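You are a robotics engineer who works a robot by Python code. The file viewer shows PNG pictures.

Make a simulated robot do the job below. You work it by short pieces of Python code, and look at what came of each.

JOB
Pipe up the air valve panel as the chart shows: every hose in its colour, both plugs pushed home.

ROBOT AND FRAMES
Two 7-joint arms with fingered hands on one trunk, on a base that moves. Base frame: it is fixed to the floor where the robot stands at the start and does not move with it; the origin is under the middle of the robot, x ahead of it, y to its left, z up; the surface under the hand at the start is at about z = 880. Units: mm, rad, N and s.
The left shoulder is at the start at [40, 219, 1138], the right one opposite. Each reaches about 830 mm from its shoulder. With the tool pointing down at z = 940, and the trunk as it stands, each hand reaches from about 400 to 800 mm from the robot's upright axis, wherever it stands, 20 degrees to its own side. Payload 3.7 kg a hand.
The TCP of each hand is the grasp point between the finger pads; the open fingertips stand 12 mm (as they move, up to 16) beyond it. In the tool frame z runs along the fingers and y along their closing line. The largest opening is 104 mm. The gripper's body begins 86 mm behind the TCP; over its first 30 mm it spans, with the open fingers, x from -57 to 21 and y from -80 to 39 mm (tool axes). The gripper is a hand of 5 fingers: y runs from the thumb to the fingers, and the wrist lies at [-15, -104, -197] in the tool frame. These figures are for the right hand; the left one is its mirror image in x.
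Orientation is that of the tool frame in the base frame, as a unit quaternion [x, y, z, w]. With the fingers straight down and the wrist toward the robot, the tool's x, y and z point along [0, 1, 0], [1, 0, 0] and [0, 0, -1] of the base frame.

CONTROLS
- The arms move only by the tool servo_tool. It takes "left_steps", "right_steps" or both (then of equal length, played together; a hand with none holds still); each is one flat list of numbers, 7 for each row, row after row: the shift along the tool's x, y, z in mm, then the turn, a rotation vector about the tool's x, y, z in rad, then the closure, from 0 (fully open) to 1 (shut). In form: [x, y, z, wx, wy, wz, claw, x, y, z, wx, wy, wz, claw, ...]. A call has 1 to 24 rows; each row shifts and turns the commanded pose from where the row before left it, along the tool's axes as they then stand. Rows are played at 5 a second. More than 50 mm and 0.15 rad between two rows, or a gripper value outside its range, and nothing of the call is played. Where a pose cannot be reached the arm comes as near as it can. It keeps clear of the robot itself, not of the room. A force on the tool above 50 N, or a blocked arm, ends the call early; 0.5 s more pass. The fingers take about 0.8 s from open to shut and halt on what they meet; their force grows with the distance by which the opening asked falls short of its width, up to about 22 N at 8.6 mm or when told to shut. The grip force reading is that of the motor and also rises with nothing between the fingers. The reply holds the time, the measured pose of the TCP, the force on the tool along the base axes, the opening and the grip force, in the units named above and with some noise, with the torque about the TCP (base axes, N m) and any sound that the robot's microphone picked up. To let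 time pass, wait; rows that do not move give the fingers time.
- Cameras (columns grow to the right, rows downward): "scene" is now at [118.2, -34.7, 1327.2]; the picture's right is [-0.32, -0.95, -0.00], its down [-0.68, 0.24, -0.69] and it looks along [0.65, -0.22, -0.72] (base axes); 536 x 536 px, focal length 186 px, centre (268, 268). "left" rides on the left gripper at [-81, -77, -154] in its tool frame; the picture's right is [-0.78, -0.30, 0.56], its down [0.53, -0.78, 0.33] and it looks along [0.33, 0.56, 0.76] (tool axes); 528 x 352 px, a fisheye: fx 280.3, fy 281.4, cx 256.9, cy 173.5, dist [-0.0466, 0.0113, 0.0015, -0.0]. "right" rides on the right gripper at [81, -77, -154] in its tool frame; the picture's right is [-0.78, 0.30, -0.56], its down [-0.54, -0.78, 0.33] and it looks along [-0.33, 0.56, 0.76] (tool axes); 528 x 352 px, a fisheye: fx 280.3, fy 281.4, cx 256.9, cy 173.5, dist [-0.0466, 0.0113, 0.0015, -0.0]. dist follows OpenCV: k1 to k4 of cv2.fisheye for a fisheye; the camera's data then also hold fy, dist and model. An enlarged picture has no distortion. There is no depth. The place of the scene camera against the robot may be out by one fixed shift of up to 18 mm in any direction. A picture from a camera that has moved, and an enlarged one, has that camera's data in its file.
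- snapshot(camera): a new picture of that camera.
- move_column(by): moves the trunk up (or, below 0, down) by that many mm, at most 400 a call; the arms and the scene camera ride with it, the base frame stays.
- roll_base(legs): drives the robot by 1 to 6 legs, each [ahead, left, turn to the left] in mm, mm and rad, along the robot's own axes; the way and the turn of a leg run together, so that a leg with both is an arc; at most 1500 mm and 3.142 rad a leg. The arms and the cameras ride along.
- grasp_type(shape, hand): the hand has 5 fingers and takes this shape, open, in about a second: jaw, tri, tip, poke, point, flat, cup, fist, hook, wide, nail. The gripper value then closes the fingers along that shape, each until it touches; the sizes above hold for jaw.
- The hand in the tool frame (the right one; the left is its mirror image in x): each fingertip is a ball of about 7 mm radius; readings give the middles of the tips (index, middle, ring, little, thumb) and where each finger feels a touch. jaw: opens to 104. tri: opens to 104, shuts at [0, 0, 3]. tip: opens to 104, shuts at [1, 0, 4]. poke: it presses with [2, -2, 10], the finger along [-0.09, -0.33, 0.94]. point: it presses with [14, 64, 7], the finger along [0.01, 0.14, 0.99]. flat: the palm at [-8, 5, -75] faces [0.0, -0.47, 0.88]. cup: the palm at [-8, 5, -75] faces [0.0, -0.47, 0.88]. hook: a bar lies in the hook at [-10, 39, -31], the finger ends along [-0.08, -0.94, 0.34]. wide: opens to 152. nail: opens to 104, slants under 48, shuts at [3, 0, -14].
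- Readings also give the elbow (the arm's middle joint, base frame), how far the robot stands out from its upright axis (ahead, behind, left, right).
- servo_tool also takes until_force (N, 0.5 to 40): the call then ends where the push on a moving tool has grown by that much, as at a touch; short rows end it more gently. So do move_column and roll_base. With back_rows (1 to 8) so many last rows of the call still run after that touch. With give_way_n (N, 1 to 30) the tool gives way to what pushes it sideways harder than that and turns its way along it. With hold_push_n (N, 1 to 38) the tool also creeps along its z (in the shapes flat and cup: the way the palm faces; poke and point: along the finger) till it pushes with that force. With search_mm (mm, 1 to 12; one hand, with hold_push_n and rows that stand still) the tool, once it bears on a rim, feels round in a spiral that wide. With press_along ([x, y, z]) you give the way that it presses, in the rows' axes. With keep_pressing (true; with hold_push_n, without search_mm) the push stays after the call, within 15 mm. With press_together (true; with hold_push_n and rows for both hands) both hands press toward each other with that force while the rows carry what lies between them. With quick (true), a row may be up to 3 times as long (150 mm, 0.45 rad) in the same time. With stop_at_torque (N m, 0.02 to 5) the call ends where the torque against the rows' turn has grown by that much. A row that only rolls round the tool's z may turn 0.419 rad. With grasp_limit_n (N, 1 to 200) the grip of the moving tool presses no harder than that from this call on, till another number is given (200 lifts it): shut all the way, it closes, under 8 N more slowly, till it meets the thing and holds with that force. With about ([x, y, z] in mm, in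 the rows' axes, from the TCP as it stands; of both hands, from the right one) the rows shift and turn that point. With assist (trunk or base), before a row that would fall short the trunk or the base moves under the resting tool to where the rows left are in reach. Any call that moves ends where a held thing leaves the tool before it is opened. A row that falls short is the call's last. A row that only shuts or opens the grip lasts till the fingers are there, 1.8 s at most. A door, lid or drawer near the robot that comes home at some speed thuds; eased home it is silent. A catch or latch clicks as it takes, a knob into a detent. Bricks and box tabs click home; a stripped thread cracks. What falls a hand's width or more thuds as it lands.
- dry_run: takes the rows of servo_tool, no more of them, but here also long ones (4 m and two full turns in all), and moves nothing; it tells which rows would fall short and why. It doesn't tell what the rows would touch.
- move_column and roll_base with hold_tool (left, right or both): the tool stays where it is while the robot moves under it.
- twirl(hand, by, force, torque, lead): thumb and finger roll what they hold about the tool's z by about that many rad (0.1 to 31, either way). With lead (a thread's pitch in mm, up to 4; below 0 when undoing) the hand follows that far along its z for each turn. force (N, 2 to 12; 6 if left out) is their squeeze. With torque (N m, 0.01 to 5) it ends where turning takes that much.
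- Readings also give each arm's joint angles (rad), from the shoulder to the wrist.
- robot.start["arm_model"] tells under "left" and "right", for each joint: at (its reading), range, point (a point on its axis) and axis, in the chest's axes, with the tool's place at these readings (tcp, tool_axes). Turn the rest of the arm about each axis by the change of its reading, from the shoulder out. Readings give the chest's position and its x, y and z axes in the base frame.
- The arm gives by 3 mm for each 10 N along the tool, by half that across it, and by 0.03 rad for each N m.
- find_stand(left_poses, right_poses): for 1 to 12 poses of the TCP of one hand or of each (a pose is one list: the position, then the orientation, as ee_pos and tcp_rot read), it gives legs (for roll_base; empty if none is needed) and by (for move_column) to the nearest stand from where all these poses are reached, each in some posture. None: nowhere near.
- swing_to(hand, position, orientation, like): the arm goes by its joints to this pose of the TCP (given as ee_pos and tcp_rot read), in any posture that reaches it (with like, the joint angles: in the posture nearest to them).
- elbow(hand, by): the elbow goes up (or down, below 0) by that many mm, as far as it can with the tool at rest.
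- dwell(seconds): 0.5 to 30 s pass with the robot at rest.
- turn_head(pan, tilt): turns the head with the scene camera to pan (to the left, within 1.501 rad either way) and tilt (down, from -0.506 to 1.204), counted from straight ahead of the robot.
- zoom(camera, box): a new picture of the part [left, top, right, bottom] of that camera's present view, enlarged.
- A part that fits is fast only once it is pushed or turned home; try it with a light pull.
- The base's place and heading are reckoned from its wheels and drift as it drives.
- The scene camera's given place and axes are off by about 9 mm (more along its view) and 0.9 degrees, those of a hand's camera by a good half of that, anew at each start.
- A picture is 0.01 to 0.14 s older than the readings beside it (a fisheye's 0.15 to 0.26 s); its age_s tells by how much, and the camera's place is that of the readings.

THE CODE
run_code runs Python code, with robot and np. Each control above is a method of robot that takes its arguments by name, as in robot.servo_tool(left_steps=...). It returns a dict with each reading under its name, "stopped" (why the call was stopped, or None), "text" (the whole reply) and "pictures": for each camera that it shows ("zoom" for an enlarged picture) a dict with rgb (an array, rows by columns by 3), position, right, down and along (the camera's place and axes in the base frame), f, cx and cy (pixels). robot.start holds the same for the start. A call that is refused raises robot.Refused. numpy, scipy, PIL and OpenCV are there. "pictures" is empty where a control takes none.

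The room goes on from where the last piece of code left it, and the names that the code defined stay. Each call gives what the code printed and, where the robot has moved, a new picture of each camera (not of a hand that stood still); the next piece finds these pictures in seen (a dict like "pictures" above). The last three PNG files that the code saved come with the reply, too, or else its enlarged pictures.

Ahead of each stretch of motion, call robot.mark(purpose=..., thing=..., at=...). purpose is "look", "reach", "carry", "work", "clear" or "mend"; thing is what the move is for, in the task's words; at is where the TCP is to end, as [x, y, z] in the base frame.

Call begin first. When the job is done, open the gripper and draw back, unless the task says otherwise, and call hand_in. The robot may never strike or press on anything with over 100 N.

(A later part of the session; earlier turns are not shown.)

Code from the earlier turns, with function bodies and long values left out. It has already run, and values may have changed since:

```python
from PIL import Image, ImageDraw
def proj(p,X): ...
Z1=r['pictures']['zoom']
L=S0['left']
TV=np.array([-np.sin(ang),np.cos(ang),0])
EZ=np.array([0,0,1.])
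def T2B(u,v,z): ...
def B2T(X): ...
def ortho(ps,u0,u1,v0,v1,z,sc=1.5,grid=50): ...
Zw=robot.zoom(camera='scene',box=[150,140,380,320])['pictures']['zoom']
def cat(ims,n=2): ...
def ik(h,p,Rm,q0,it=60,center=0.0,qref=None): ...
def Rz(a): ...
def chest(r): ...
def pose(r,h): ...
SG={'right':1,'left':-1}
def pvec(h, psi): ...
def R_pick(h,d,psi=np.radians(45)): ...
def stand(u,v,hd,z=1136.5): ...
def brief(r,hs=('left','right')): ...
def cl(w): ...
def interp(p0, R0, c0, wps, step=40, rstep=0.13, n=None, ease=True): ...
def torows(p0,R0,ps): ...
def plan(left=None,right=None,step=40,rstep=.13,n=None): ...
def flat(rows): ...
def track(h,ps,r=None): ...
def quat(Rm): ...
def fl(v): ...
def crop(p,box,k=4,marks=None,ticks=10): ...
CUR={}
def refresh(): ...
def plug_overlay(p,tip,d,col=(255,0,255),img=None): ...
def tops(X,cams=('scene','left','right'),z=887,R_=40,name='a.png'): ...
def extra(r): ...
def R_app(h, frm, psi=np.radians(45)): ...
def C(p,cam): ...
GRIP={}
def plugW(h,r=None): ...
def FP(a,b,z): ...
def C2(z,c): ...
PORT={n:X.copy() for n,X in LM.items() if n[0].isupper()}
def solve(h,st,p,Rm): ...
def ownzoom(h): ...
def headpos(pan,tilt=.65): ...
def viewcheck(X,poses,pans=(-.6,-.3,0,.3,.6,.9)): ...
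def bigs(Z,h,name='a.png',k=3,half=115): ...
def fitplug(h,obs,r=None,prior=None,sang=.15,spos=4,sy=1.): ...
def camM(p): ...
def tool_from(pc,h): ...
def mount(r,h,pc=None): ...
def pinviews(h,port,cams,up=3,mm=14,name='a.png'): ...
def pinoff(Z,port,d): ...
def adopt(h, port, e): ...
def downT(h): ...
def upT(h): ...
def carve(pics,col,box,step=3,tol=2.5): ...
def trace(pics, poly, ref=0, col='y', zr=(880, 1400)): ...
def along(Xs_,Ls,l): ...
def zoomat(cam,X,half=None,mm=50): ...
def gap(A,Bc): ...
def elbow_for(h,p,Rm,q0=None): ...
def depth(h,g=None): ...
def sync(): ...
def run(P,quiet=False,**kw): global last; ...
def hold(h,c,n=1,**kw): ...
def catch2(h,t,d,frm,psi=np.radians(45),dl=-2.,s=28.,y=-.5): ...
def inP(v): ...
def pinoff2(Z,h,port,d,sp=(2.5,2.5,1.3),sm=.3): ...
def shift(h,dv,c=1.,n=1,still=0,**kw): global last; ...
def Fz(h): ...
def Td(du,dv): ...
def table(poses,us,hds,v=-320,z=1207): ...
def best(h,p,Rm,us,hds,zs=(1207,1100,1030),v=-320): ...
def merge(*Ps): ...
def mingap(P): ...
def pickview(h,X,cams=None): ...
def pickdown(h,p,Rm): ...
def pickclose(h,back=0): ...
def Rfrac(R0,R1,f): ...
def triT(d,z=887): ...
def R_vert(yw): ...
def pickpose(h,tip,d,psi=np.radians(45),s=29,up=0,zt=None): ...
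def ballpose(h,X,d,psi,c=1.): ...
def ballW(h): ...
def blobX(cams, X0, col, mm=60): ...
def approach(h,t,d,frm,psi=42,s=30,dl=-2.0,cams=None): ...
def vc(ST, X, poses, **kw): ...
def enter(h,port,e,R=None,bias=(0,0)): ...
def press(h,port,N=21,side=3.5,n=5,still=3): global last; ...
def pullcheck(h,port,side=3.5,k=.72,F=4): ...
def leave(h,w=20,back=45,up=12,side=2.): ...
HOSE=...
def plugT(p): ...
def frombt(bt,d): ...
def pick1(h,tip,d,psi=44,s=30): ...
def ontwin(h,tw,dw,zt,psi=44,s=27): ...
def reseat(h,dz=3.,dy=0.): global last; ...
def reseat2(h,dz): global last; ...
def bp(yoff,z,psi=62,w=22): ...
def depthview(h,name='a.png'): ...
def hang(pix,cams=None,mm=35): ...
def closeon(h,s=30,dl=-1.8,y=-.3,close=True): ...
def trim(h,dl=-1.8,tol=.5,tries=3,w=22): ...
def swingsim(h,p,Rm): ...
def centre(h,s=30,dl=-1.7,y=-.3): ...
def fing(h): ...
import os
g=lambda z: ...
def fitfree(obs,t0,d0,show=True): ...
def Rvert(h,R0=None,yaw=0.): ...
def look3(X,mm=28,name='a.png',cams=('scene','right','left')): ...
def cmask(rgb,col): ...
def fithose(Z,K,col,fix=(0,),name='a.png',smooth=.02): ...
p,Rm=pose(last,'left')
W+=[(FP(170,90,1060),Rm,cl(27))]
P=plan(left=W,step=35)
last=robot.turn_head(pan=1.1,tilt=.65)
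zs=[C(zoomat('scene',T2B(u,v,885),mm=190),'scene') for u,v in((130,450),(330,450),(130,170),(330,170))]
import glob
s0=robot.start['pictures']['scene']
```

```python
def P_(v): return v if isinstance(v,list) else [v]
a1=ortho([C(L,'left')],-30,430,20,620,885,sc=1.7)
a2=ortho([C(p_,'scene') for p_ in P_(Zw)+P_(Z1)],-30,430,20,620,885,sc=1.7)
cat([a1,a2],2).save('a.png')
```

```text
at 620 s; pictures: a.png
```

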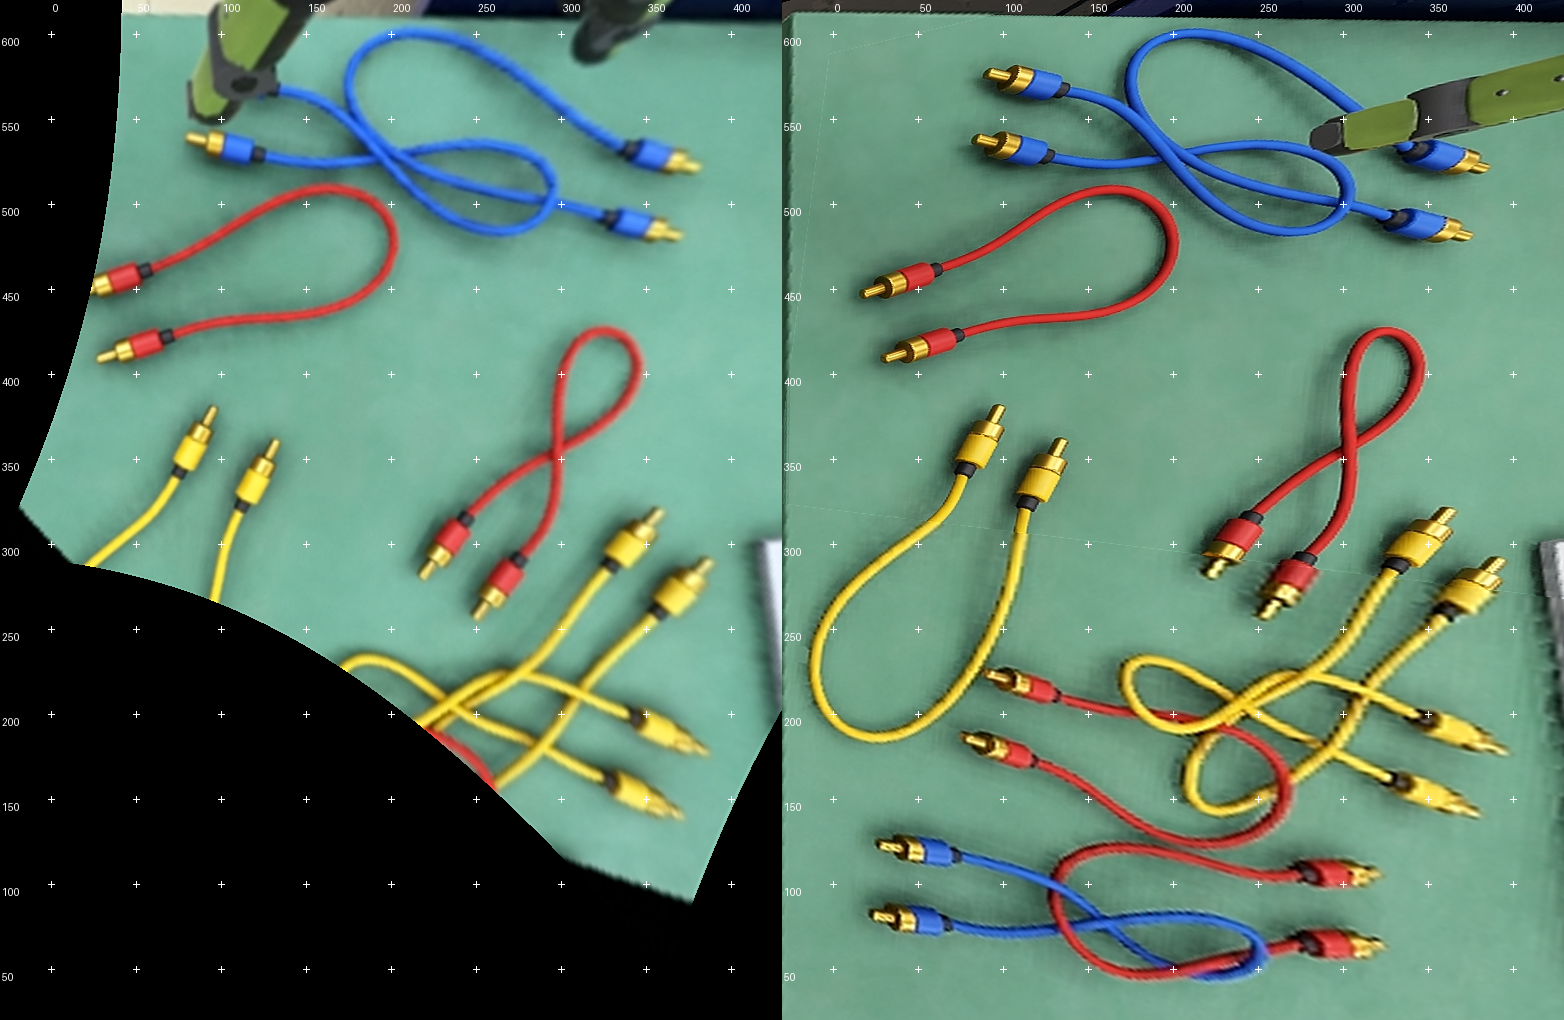

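```python
HOSE.pop('R3',None)
def inspose(h,port,frm,psi=42,up=0):
    Rm=R_app(h,frm,np.radians(psi));pt=pvec(h,np.radians(psi));tip=np.array([.6*SG[h],0,3.8])+30*pt
    return PORT[port]+up*EZ-Rm@tip,Rm
STS=[(541,55),(480,55),(420,55),(360,55),(300,55),(420,70),(360,70),(300,70),(240,70),(480,40),(400,40),(300,40),(400,90),(300,90)]
print('     ',' '.join('%3d/%2d'%s for s in STS))
def rowp(nm,h,p,Rm,z=1170): print('%-7s'%nm,' '.join('%5.2f '%solve(h,stand(u,-320,hd,z),p,Rm)[0] for u,hd in STS))
for nm,pl_ in HOSE.items():
    for i,pp in enumerate(pl_):
        rowp(nm+str(i),'left',*pickpose('left',*plugT(pp),np.radians(44),zt=881.5))
for pt_ in('P2','B1','B2','P1','AIR'): rowp(pt_,'right',*inspose('right',pt_,20,45))
for pt_ in('M2','PULL2','PUSH2','PULL1','PUSH1','M1','IN'): rowp(pt_,'left',*inspose('left',pt_,-100,42))
```

```text
541/55 480/55 420/55 360/55 300/55 420/70 360/70 300/70 240/70 480/40 400/40 300/40 400/90 300/90
Rs0     -1.00  -1.00  -1.00  -1.00  -1.00  -0.22  -1.00  -1.00  -1.00  -1.00  -1.00  -1.00  -1.00  -1.00 
Rs1     -1.00  -1.00  -1.00  -1.00  -1.00  -1.00  -1.00  -1.00  -1.00  -1.00  -1.00  -1.00  -1.00  -1.00 
B30      0.29   0.14   0.03  -1.00  -1.00   0.12   0.10  -1.00  -1.00   0.18  -1.00  -1.00   0.33   0.06 
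B31      0.22   0.06  -1.00  -1.00  -1.00  -1.00  -1.00  -1.00  -1.00   0.13  -1.00  -1.00   0.21  -1.00 
R40     -0.19  -0.04   0.35   0.35   0.35   0.29   0.35   0.32   0.35   0.03   0.29   0.31   0.14   0.28 
R41     -0.19  -0.03   0.13   0.28   0.39   0.31   0.33   0.35   0.35   0.03   0.22   0.14   0.23   0.36 
Y20      0.35   0.35   0.35   0.60   0.60   0.35   0.34   0.60   0.60   0.31   0.35   0.35   0.34   0.53 
Y21      0.35   0.35   0.35   0.60   0.60   0.35   0.30   0.60   0.60   0.30   0.35   0.35   0.35   0.35 
Y30     -1.00  -0.19   0.05   0.10   0.14  -1.00  -1.00   0.04   0.03  -0.19   0.17   0.20  -1.00  -1.00 
Y31     -0.16  -0.11   0.11   0.18   0.22   0.03   0.07   0.11   0.15  -0.22  -0.02   0.27  -1.00  -1.00 
RU0     -0.22   0.24   0.37   0.41   0.39  -1.00  -1.00  -1.00  -1.00   0.48   0.60   0.47  -1.00  -1.00 
RU1      0.49   0.60   0.54   0.44   0.35   0.29   0.28   0.18  -0.22   0.60   0.60   0.37  -1.00  -1.00 
B20     -1.00  -1.00  -1.00  -1.00  -1.00  -1.00  -1.00  -1.00  -1.00  -1.00  -1.00  -1.00  -1.00  -1.00 
B21     -1.00  -1.00  -1.00  -1.00  -1.00  -1.00  -1.00  -1.00  -1.00  -1.00  -1.00  -1.00  -1.00  -1.00 
P2       0.44   0.54   0.60   0.60   0.60   0.39   0.46   0.56   0.60   0.37   0.49   0.59   0.14   0.31 
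B1       0.33   0.43   0.53   0.58   0.60   0.33   0.35   0.42   0.53   0.28   0.43   0.56   0.06   0.17 
B2       0.58   0.60   0.60   0.60   0.60   0.51   0.60   0.60   0.60   0.46   0.54   0.59   0.29   0.49 
P1       0.16   0.31   0.39   0.49   0.53   0.32   0.29   0.31   0.37   0.14   0.31   0.49   0.04   0.04 
AIR     -1.00   0.09   0.24   0.32   0.41   0.19   0.30   0.25   0.24  -1.00   0.14   0.36   0.11  -1.00 
M2       0.38   0.52   0.60   0.60   0.56   0.58   0.42   0.24  -1.00   0.30   0.50   0.60   0.13  -1.00 
PULL2    0.60   0.60   0.60   0.48  -1.00   0.27  -1.00  -1.00  -1.00   0.60   0.60   0.60  -1.00  -1.00 
PUSH2    0.60   0.60   0.60   0.60   0.54   0.54   0.35  -0.09  -1.00   0.60   0.60   0.60  -1.00  -1.00 
PULL1    0.59   0.60   0.60   0.60   0.60   0.60   0.54   0.35   0.02   0.47   0.60   0.60   0.17  -1.00 
PUSH1    0.49   0.53   0.60   0.60   0.60   0.60   0.60   0.59   0.42   0.36   0.44   0.60   0.42   0.11 
M1       0.16   0.20   0.29   0.42   0.58   0.51   0.60   0.60   0.46   0.04   0.13   0.35   0.53   0.26 
IN       0.13   0.13   0.18   0.27   0.41   0.39   0.50   0.60   0.60  -1.00   0.03   0.20   0.60   0.41
at 620 s; pictures: none, as the robot has not moved
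```

```python
t1,d1=plugT(HOSE['RU'][1]);t2,d2=plugT(HOSE['RU'][0])
p1,R1=pickpose('left',t1,d1,np.radians(44),s=30,zt=881.5);R0=pose(last,'left')[1]
W=[(T2B(430,240,1060),Rfrac(R0,R1,.35),cl(27)),(T2B(180,370,1010),Rfrac(R0,R1,.8),cl(27)),(p1+55*EZ,R1,cl(27))]
P=plan(left=W,step=46,rstep=.14);print(len(P['left']));track('left',P['left'])
d=robot.dry_run(left_steps=flat(torows(*pose(last,'left'),P['left'])));print(d['text'][:300])
```

```text
16
  track left end [-1.01  1.97  0.19  0.93  1.16 -0.95  0.74] min margin 0.15 maxerr 0.0
every row is in reach
left fingertips at the last pose, as now bent (base frame): [[465.0, -16.0, 943.0], [498.0, -37.0, 986.0], [492.0, -41.0, 1003.0], [489.0, -43.0, 1016.0], [469.0, -58.0, 944.0]]
at 620 s; pictures: scene
```

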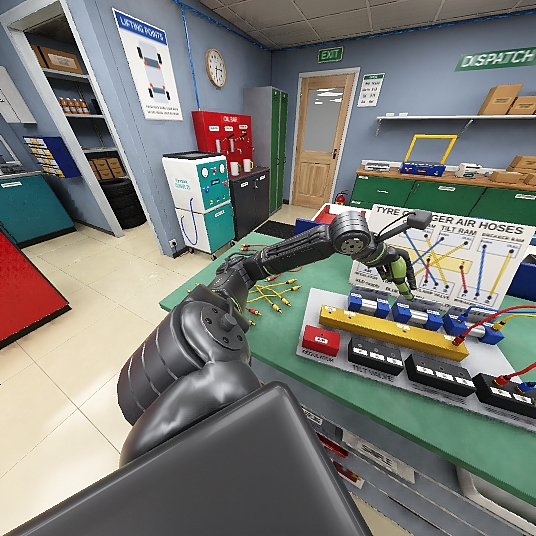

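```python
am=robot.start['arm_model']['left'];print([np.round(j['range'],2).tolist() for j in am['joints']] if 'joints' in am else am.keys())
for st in((541,55),(480,55),(420,55),(360,55),(420,62),(360,62)):
    m,q=solve('left',stand(st[0],-320,st[1],1170),p1,R1);print(st,round(m,2),np.round(q,2) if q is not None else None)
c,Cm=chest(last);q=np.array(last['left_joint angles'])
for p_,R_,_ in P['left']:
    q,e,er=ik('left',Cm.T@(p_-c),Cm.T@R_,q,it=20,center=.1);print(np.round(q,2))
```

```text
dict_keys(['at', 'range', 'point', 'axis', 'slides', 'tcp', 'tool_axes'])
(541, 55) 0.49 [ 0.7  1.2 -0.8  0.8  0.4 -1.2  0.5]
(480, 55) 0.6 [ 0.8  1.2 -0.8  1.   0.4 -1.3  0.6]
(420, 55) 0.54 [ 0.9  1.1 -0.9  1.   0.3 -1.5  0.6]
(360, 55) 0.44 [ 1.   1.1 -1.   1.1  0.3 -1.6  0.7]
(420, 62) 0.55 [ 1.1  0.9 -1.   0.9  0.3 -1.4  0.6]
(360, 62) 0.48 [ 1.1  0.8 -1.1  0.9  0.3 -1.5  0.6]
[ 0.7  1.1 -0.4  2.1  1.1 -1.3  1.4]
[ 0.7  1.3 -0.4  2.1  1.2 -1.4  1.3]
[ 0.7  1.4 -0.4  2.1  1.3 -1.4  1.3]
[ 0.7  1.6 -0.4  2.1  1.4 -1.4  1.2]
[ 0.7  1.7 -0.4  2.1  1.4 -1.3  1.2]
[ 0.6  1.7 -0.4  2.   1.4 -1.4  1.1]
[ 0.5  1.8 -0.4  2.   1.3 -1.4  1. ]
[ 0.5  1.8 -0.3  1.9  1.3 -1.4  0.9]
[ 0.4  1.8 -0.3  1.8  1.2 -1.4  0.9]
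[ 0.3  1.7 -0.2  1.7  1.1 -1.4  0.8]
[ 0.1  1.7 -0.1  1.6  1.1 -1.4  0.7]
[-0.1  1.7  0.   1.5  1.  -1.4  0.7]
[-0.3  1.8  0.1  1.4  1.  -1.3  0.7]
[-0.5  1.8  0.1  1.3  1.  -1.2  0.7]
[-0.7  1.9  0.1  1.1  1.1 -1.1  0.7]
[-1.   2.   0.2  0.9  1.2 -0.9  0.7]
at 620 s; pictures: none, as the robot has not moved
```

```python
qg=swingsim('left',p1+60*EZ,R1)
```

```text
goal q [ 0.8  1.3 -0.7  0.9  0.4 -1.3  0.4] margin 0.58
  0.00 [ 167.6   87.4 1063.1] zmin 1052 chart -177
  0.17 [ 127.2  180.8 1022.9] zmin 1011 chart -82
  0.33 [ 59.  263.8 984.6] zmin 972 chart 10
  0.50 [-34.5 330.  954.3] zmin 941 chart 90
  0.67 [-147.6  373.8  936.7] zmin 923 chart 141
  0.83 [-272.4  391.   935.6] zmin 923 chart 159
  1.00 [-399.2  379.8  952.4] zmin 942 chart 143
at 620 s; pictures: none, as the robot has not moved
```

```python
for X,f in((T2B(200,330,1040),.75),(T2B(230,300,1050),.65)):
    qg=swingsim('left',X,Rfrac(R0,R1,f))
    c,Cm=chest(last);q=qg
    for p_,R_,_ in interp(X,Rfrac(R0,R1,f),0,[(p1+55*EZ,R1,0)],46,.14,None):
        q,e,er=ik('left',Cm.T@(p_-c),Cm.T@R_,q,it=20,center=.1)
    print('then',np.round(q,2))
```

```text
goal q [ 0.5  1.7 -0.5  1.7  1.1 -1.5  0.7] margin 0.50
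  0.00 [ 167.6   87.4 1063.1] zmin 1052 chart -177
  0.17 [ 114.3  137.5 1029.4] zmin 1018 chart -123
  0.33 [  49.6  181.2 1006. ] zmin 994 chart -79
  0.50 [-23.8 216.7 994.6] zmin 982 chart -41
  0.67 [-102.5  242.9  996.3] zmin 983 chart -15
  0.83 [-183.3  258.8 1011.5] zmin 998 chart -6
  1.00 [-262.4  263.9 1040. ] zmin 1027 chart -14
then [ 0.7  1.3 -0.5  0.9  0.3 -1.3  0.3]
goal q [ 0.6  1.9 -0.6  1.8  1.3 -1.4  0.8] margin 0.60
  0.00 [ 167.6   87.4 1063.1] zmin 1052 chart -177
  0.17 [ 115.6  127.3 1033.4] zmin 1022 chart -133
  0.33 [  54.2  162.8 1013.7] zmin 1001 chart -97
  0.50 [ -14.4  192.2 1005.1] zmin 992 chart -70
  0.67 [ -87.7  213.8 1008.3] zmin 995 chart -50
  0.83 [-162.9  226.7 1023.4] zmin 1010 chart -44
  1.00 [-237.2  229.8 1050. ] zmin 1036 chart -53
then [ 0.6  1.2 -0.4  0.9  0.3 -1.3  0.3]
at 620 s; pictures: none, as the robot has not moved
```

```python
Xa=T2B(230,300,1050);Ra=Rfrac(R0,R1,.65);qa=solve('left',chest(last),Xa,Ra)[1]
robot.mark(purpose='reach',thing='red hose for P2 and M2',at=fl(p1))
last=robot.swing_to(hand='left',position=fl(Xa),orientation=quat(Ra),like=fl(qa));print(extra(last));sync();brief(last)
qg=swingsim('left',p1+60*EZ,R1)
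refresh();X=(t1-24*d1+t2-24*d2)/2
tops(X,cams=('left','scene'),R_=60)
```

```text
[]
t 622.9 stopped None base T [ 542.9 -320.9] hd 54.8 chest z 1169.7
  left T [ 229.4  299.4 1049.7] F [-0.1, -0.1, -1.2] w 27.7 ff 0.1 q [ 0.62  1.9  -0.59  1.82  1.28 -1.35  0.77]
  right T [ 875.8  104.4 1002.2] F [0.2, 0.9, -0.2] w 33.0 ff 0.0 q [ 0.76  0.69 -1.04  2.08 -0.01 -0.9   2.42]
goal q [ 0.8  1.3 -0.7  0.9  0.4 -1.3  0.4] margin 0.59
  0.00 [-238.9  229.8 1050.7] zmin 1037 chart -53
  0.17 [-265.8  275.5 1043.8] zmin 1031 chart -4
  0.33 [-295.3  312.9 1031.6] zmin 1020 chart 38
  0.50 [-325.3  341.7 1014.9] zmin 1003 chart 74
  0.67 [-353.7  362.1  994.9] zmin 983 chart 103
  0.83 [-378.8  374.4  973.4] zmin 962 chart 125
  1.00 [-399.3  379.9  952.4] zmin 942 chart 143
at 623 s; pictures: scene, left, a.png
```

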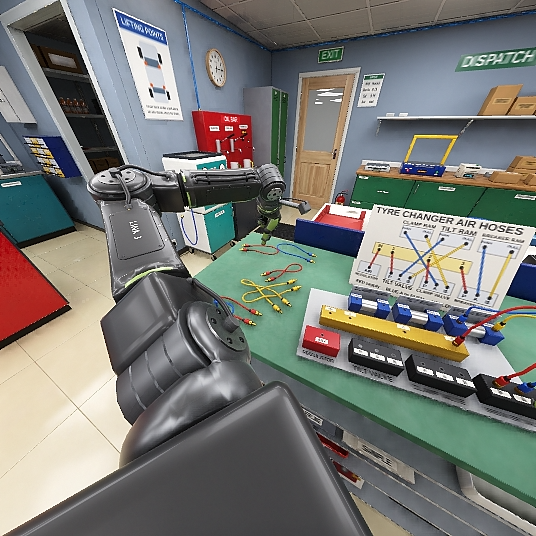

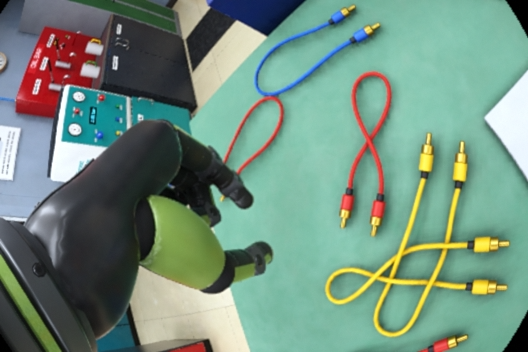

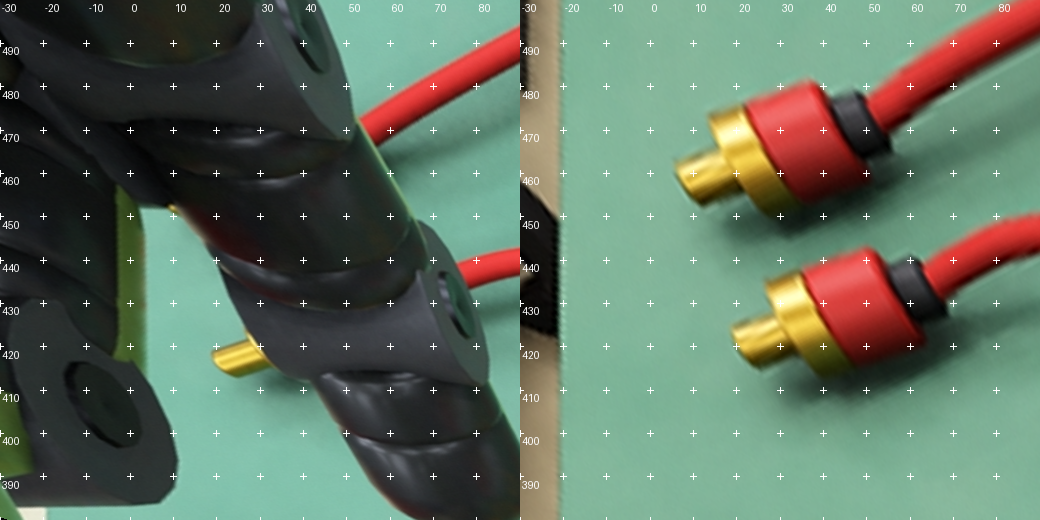

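```python
FIELD=[C(CUR['scene'],'scene')]+[C(zoomat('scene',T2B(u,v,885),mm=140),'scene') for u,v in((100,480),(300,500),(300,330),(250,190),(200,80))]
FIELDL=[C(CUR['left'],'left')]+[C(zoomat('left',T2B(u,v,885),mm=110),'left') for u,v in((280,530),(290,350),(280,200))]
cat([ortho(FIELD,-30,430,20,620,886,sc=1.7),ortho(FIELDL,-30,430,20,620,886,sc=1.7)],2).save('b.png')
HOSE['RU']=[((6,455),(50,471)),((19,417),(63,432))]
t1,d1=plugT(HOSE['RU'][1]);t2,d2=plugT(HOSE['RU'][0]);p1,R1=pickpose('left',t1,d1,np.radians(44),s=30,zt=881.5)
qg=solve('left',chest(last),p1+45*EZ,R1)[1]
last=robot.swing_to(hand='left',position=fl(p1+45*EZ),orientation=quat(R1),like=fl(qg));print(extra(last));sync();brief(last)
pickview('left',(t1-24*d1+t2-24*d2)/2)
```

```text
[]
t 625.2 stopped None base T [ 542.9 -320.9] hd 54.8 chest z 1169.7
  left T [ 51.5 428.7 936.8] F [0.5, -0.3, 0.6] w 27.7 ff 0.1 q [ 0.75  1.28 -0.67  0.91  0.37 -1.27  0.38]
  right T [ 876.1  104.3 1002.2] F [0.5, -0.1, 0.3] w 33.0 ff 0.0 q [ 0.76  0.69 -1.04  2.09 -0.01 -0.9   2.42]
index [ 42.7 448.  933.4] thumb [ 56.1 408.  934.3]
at 625 s; pictures: scene, left, b.png, a.png
```

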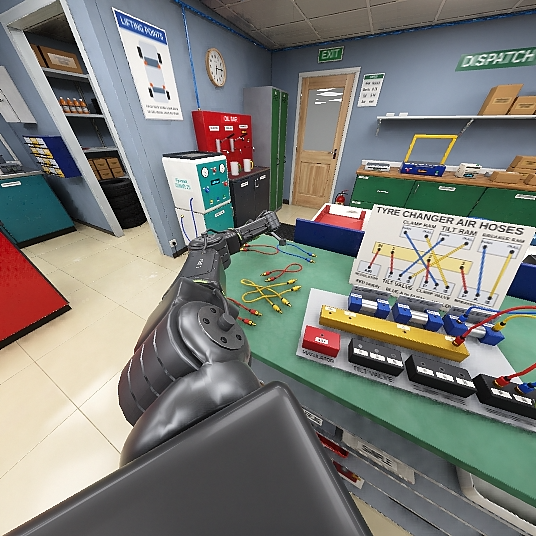

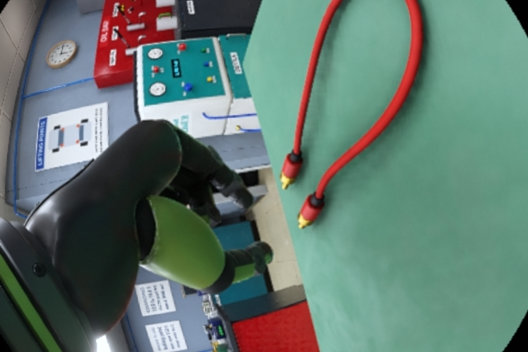

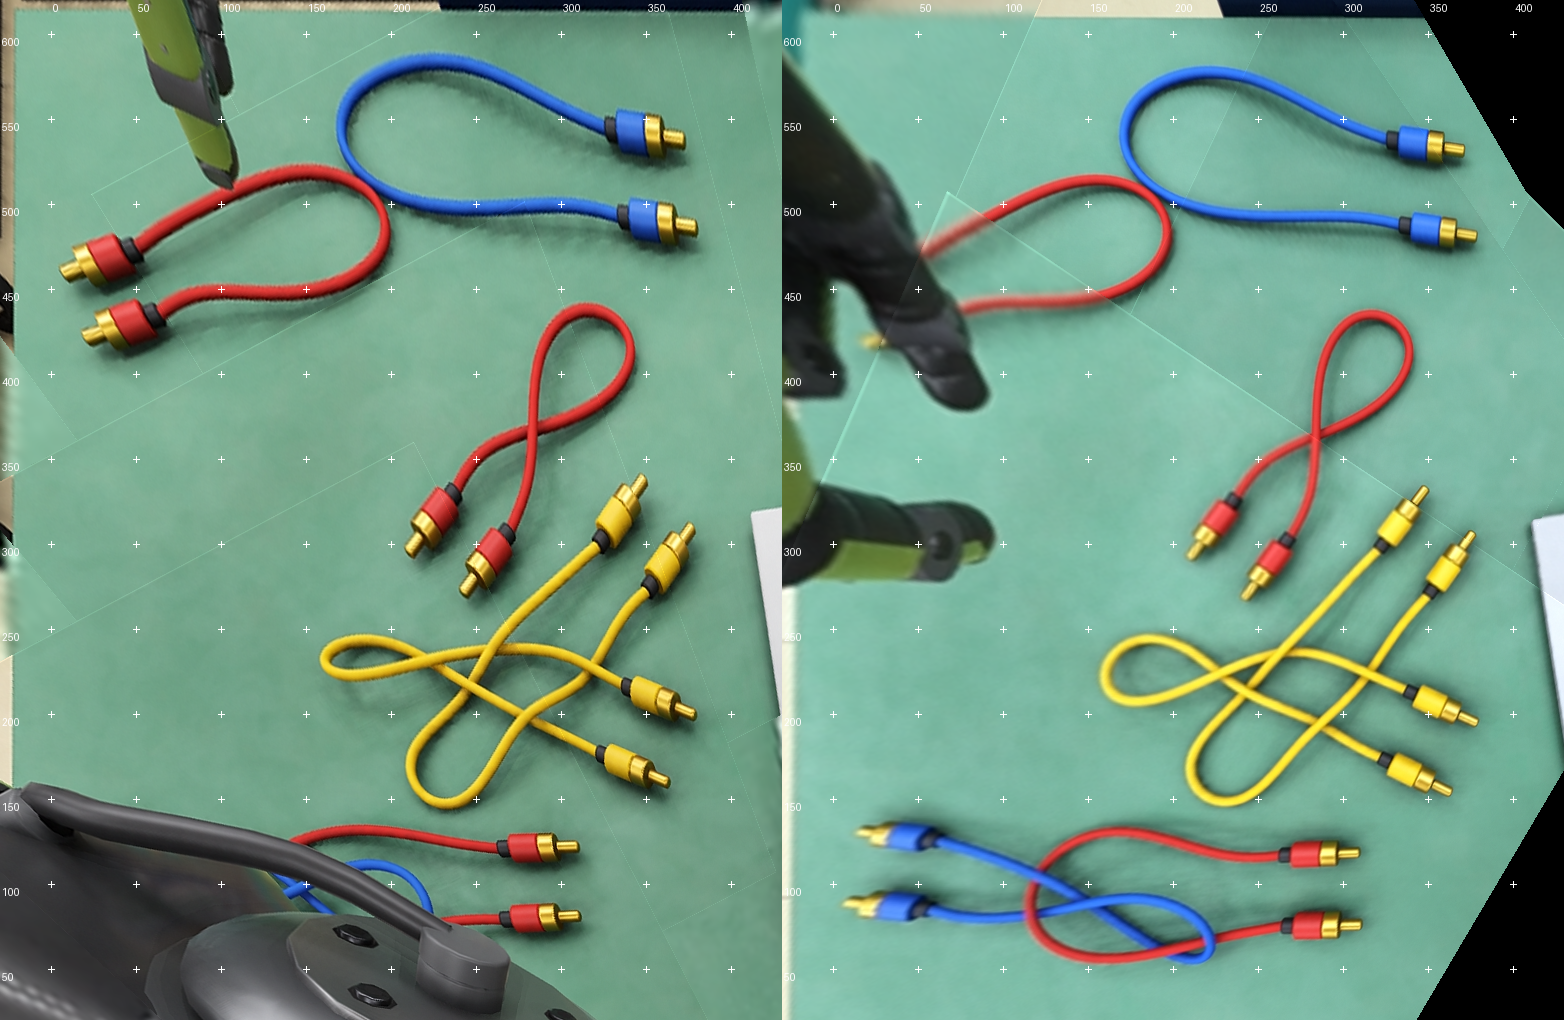

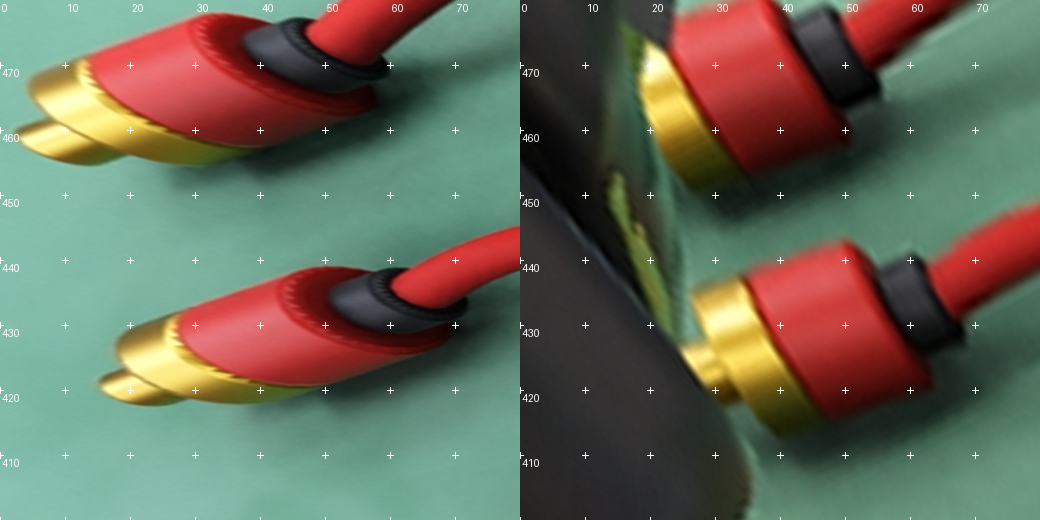

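```python
HOSE['RU']=[((8,457.5),(51.5,473.5)),((20,420),(64,435))]
t1,d1=plugT(HOSE['RU'][1]);t2,d2=plugT(HOSE['RU'][0])
robot.mark(purpose='reach',thing='red hose for P2 and M2',at=fl(t1-30*d1))
zt=pick1('left',t1,d1)
z=depthview('left')
```

```text
left err [-2.  -1.  -0.7] rot 0.004
  >> ["stopped in row 6 (left hand): the force on the tool changed by as much as was asked; the commanded pose now lies on the row's line, as far along as the tool got"]
  down [ 49.6 430.3 886.3] aim [ 48.4 429.7 889. ] [[-3.7, 21.8, 12.3], None, None, None, None]
  left tips [-1.0, 12.2, 5.2]  [-0.1, -14.4, 3.5] touch [[-1.6, 11.2, 10.0], None, None, None, [-1.0, -8.0, 5.3]] w 3.3 ff 3.1 F [0.8, 0.7, 2.9]
at 629 s; pictures: scene, left, a.png
```

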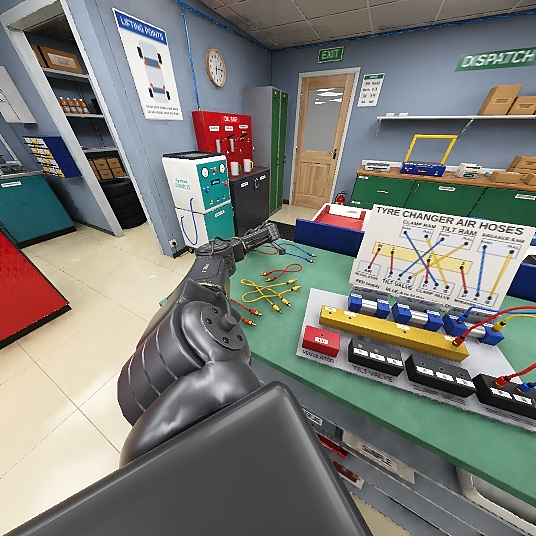

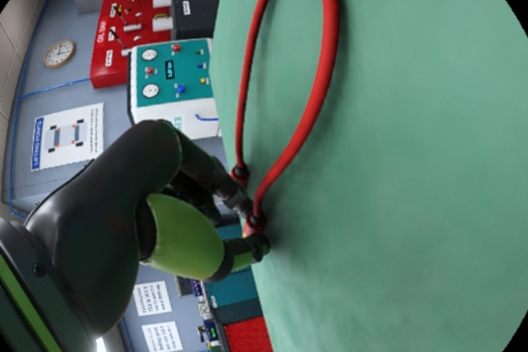

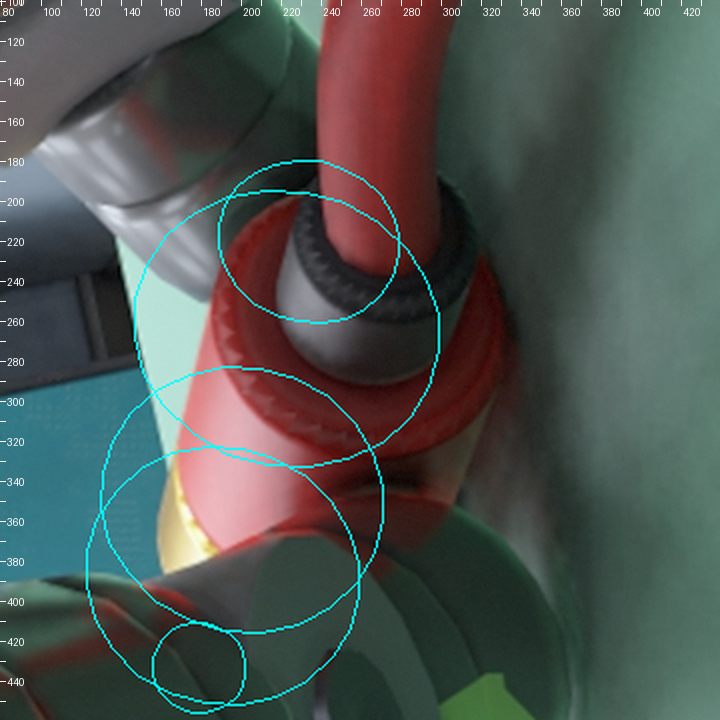

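```python
ontwin('left',t2,d2,zt,s=28)
z=depthview('left')
refresh();Zs=zoomat('scene',ballW('left'),mm=35);crop(g(Zs),(60,60,460,460),2,ticks=20).save('b.png')
```

```text
>> ['left hand out of reach, approached as far as the arm can: row 4 (row 4: the arm is stretched; short by 6.0 mm and 0.0 rad)']
   left err [ 0.3 -5.1 -1.1] rot 0.007
  >> ['left hand out of reach, approached as far as the arm can: row 1 (row 1: joint 4 at its end (1 is at the shoulder); short by 6.0 mm and 0.0 rad)']
  on twin [ 35.1 463.2 905.8] above pick by 19.5
  left tips [-1.4, 10.0, 4.7]  [1.0, -13.9, 2.6] touch [[-0.3, 5.3, 5.1], None, None, None, [-1.9, -7.4, 5.4]] w 5.7 ff 2.9 F [0.3, -0.2, 0.1]
at 631 s; pictures: scene, left, a.png, b.png
```

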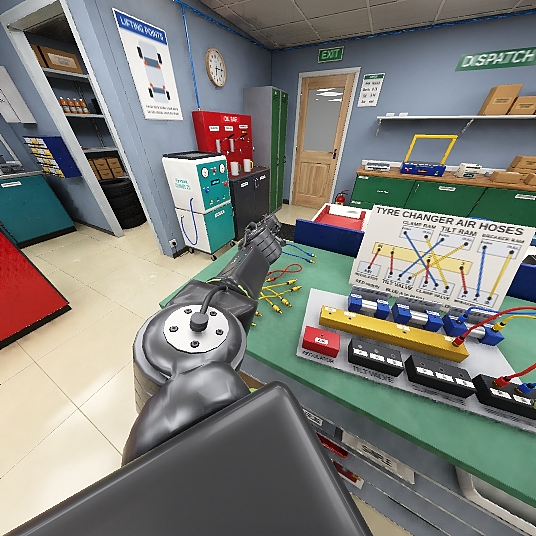

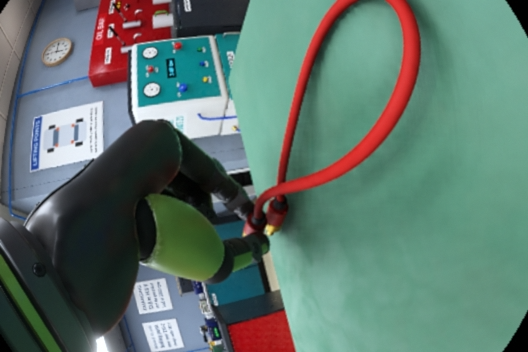

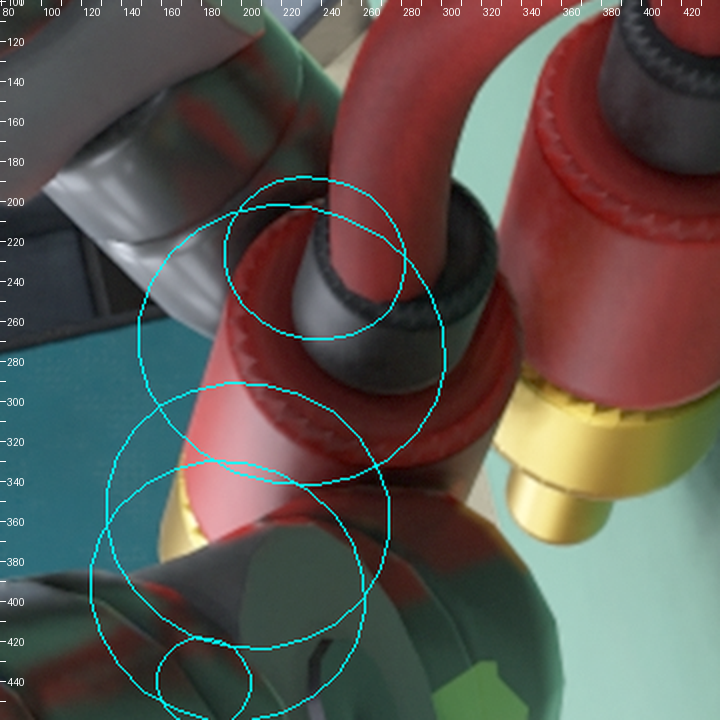

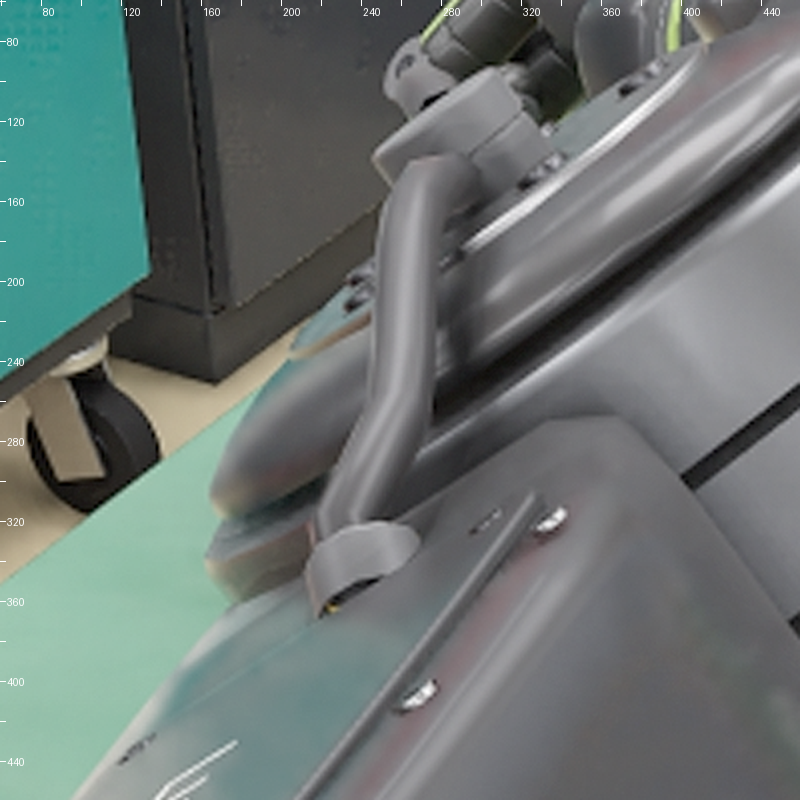

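```python
brief(last)
def rotz(v,deg): return Rz(np.radians(deg))@v
X=t2-28*d2;X[2]=zt
yo=(last['left_fingertips'][0][1]+last['left_fingertips'][4][1])/2;X=X-.7*yo*R_pick('left',d2)[:,1]
print(B2T(X),B2T(ballW('left')))
for a_ in(-7,-12,7):
    pp=ballpose('left',X+18*EZ,rotz(d2,a_),44);print(a_,solve('left',chest(last),*pp[:2]))
# where is the twin in the own camera
zo=ownzoom('left');pc=C2(zo,'left')
for s_ in(0,12,21,39): print(s_,np.round(proj(pc,(t2-s_*d2)*[1,1,0]+(zt-1.7)*EZ)))
```

```text
t 631.4 stopped None base T [ 542.9 -320.9] hd 54.8 chest z 1171.0
  left T [ 37.2 464.  908.9] F [0.3, -0.2, 0.1] w 5.7 ff 2.9 q [ 1.25  0.92 -0.65  0.03 -0.02 -0.84  0.2 ]
  right T [ 875.9  104.5 1002.2] F [0.0, 0.3, -0.2] w 33.0 ff 0.0 q [ 0.76  0.69 -1.04  2.09 -0.02 -0.89  2.42]
[ 33.8 468.4 886.3] [ 35.1 463.2 905.8]
-7 (np.float64(0.15132909153811358), array([ 1. ,  1.1, -0.8,  0.5,  0.3, -1. ,  0.2]))
-12 (np.float64(0.2989542882315148), array([ 0.8,  1.2, -0.6,  0.6,  0.3, -1. ,  0.2]))
7 (-1, None)
0 [371. 331.]
12 [391. 281.]
21 [407. 240.]
39 [443. 148.]
at 631 s; pictures: 2301_zoom.png
```

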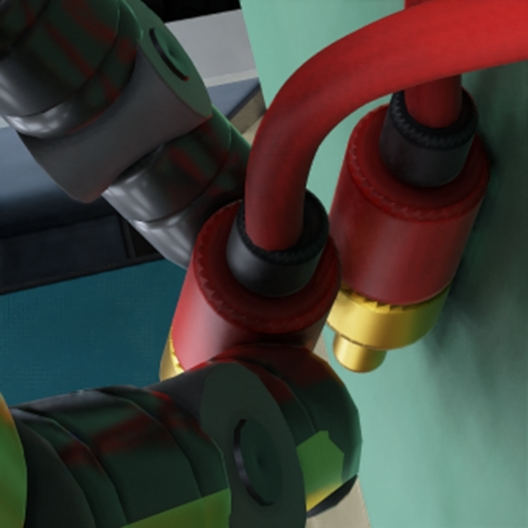

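```python
dw=rotz(d2,-10);X=X-.5*TV
robot.mark(purpose='work',thing='seat the plug deeper in the pinch',at=fl(X+14*EZ))
run({'left':[ballpose('left',X+19.5*EZ-3*TV,rotz(d2,-6),44),ballpose('left',X+19*EZ,dw,44)]})
run({'left':[ballpose('left',X+z_*EZ,dw,44) for z_ in(17.5,16,14.5,13,11.5)]},until_force=1.5,quiet=True);print('  on twin',B2T(ballW('left')),'above pick by %.1f'%(ballW('left')[2]-zt));fing('left');brief(last)
z=depthview('left')
```

```text
left err [ 0.2 -2.   0.7] rot 0.006
  >> ["stopped in row 5 (left hand): the force on the tool changed by as much as was asked; the commanded pose now lies on the row's line, as far along as the tool got"]
  on twin [ 33.7 468.  900.7] above pick by 14.4
  left tips [-1.4, 10.0, 4.7]  [1.0, -13.9, 2.6] touch [[-1.0, 6.0, 4.8], None, None, None, [-1.3, -8.7, 5.4]] w 5.7 ff 2.7 F [-0.3, 0.3, 0.2]
t 634.6 stopped stopped in row 5 (left hand): the force on the tool changed by as much as was asked; the commanded pose now lies on the row's line, as far along as the tool got base T [ 542.9 -320.9] hd 54.8 chest z 1171.1
  left T [ 36.  468.4 903.8] F [-0.3, 0.3, 0.2] w 5.7 ff 2.7 q [ 0.88  1.16 -0.73  0.59  0.35 -0.95  0.21]
  right T [ 875.8  104.6 1002.1] F [0.0, 0.3, 0.0] w 33.0 ff 0.1 q [ 0.76  0.69 -1.04  2.08 -0.02 -0.89  2.42]
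at 635 s; pictures: scene, left, a.png
```

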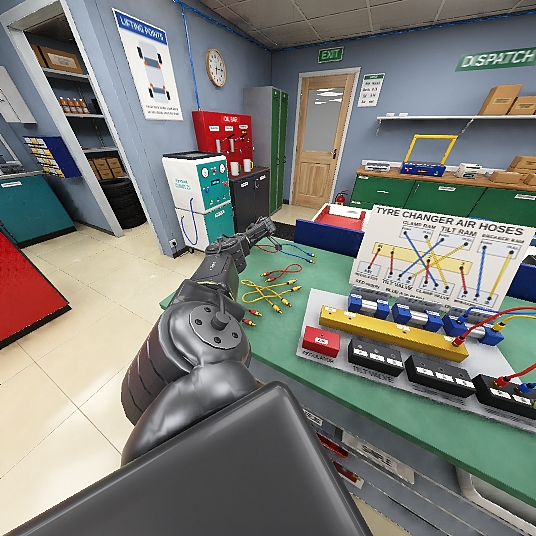

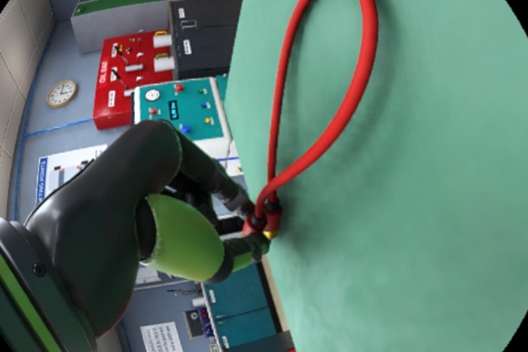

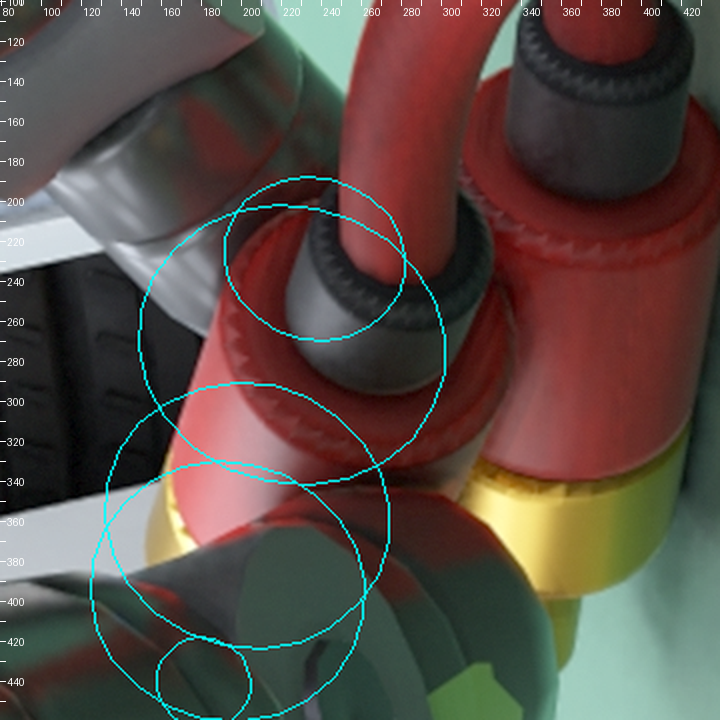

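```python
shift('left',0*EZ,c=cl(14.5),n=1,still=0)
shift('left',-2.8*EZ,c=cl(14.5),n=2,still=1);print(B2T(ballW('left')));fing('left')
z=depthview('left')
```

```text
[ 34.4 468.7 898.5]
  left tips [0.1, 13.4, 4.2]  [0.0, -15.9, 2.0] touch None w 12.1 ff 0.0 F [-0.1, -0.1, -0.3]
at 637 s; pictures: scene, left, a.png
```

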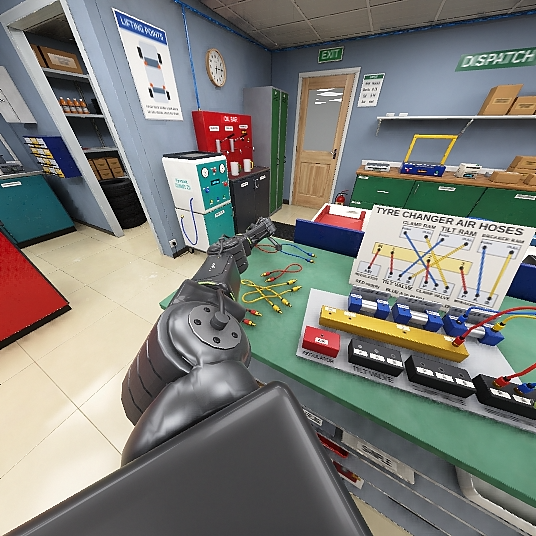

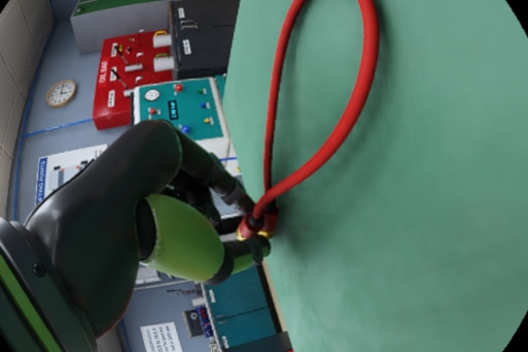

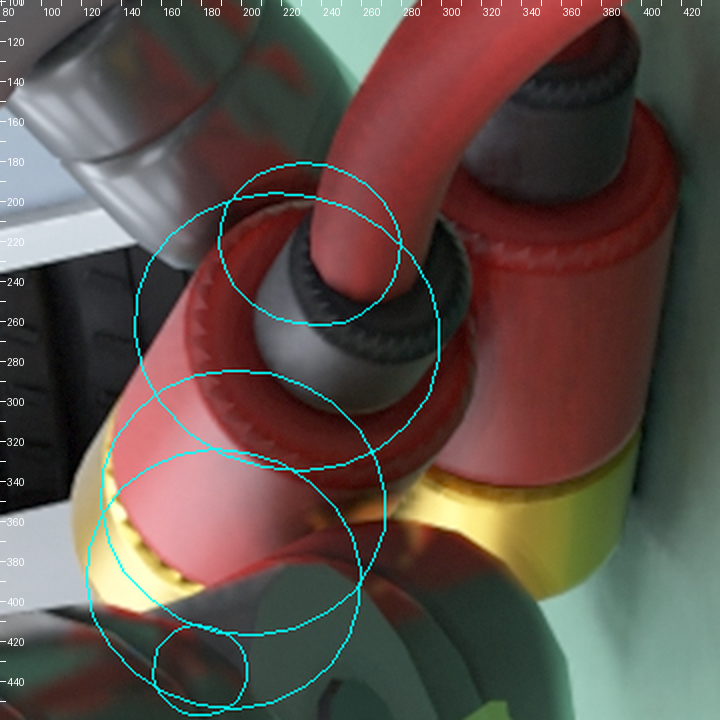

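```python
fitplug('left',[(z,'left',47,(264,237)),(z,'left',39,(239,274)),(z,'left',21,(198,330)),(z,'left',12,(177,352))],sy=1.,sang=.3);depth('left')
t,d=plugW('left');im=plug_overlay(C2(z,'left'),t,d,col=(0,255,255));crop(g(dict(z,rgb=np.array(im))),(80,100,440,460),2).save('a.png')
```

```text
left tip [21.6  4.  21.8] centre [-0.3 -1.1  1.9] y0 -1.2 psi 47.7 side 9.8 res/sigma [-0.1  0.3  0.1 -0.3 -0.1 -0.1  0.1  0.3]
   left depth offset -1.6 (+ is outward), grip 28.8 from tip, y -0.9
at 637 s; pictures: a.png
```

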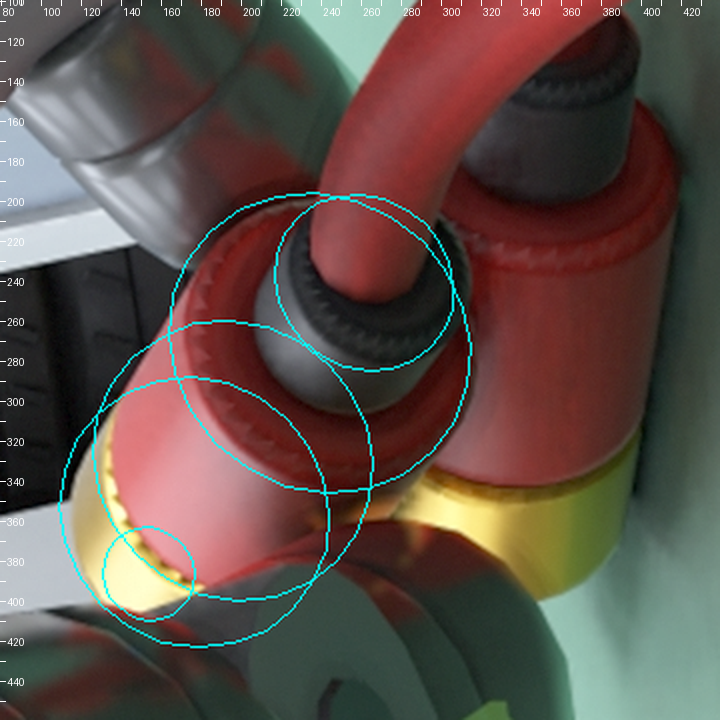

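```python
robot.mark(purpose='reach',thing='red hose for P2 and M2',at=fl(pose(last,'left')[0]+9*EZ))
hold('left',1.,n=1,grasp_limit_n=6);fing('left')
shift('left',9*EZ,n=2,still=0,grasp_limit_n=6)
hold('left',1.,n=2,grasp_limit_n=200);fing('left')
Gs=GRIP['left'];z=depthview('left');GRIP['left']=Gs
```

```text
left tips [-0.9, 11.2, 4.9]  [0.0, -12.1, 3.4] touch [[1.0, 6.3, 4.0], None, None, None, [1.3, -6.3, 2.0]] w 3.2 ff 5.6 F [0.0, 0.6, -0.1]
  left tips [-0.9, 10.0, 3.6]  [-0.5, -11.0, 3.1] touch [[-0.1, 7.1, 3.6], None, None, None, [0.8, -6.4, 2.2]] w 3.9 ff 21.7 F [-0.7, 0.4, 0.3]
at 640 s; pictures: scene, left, a.png
```

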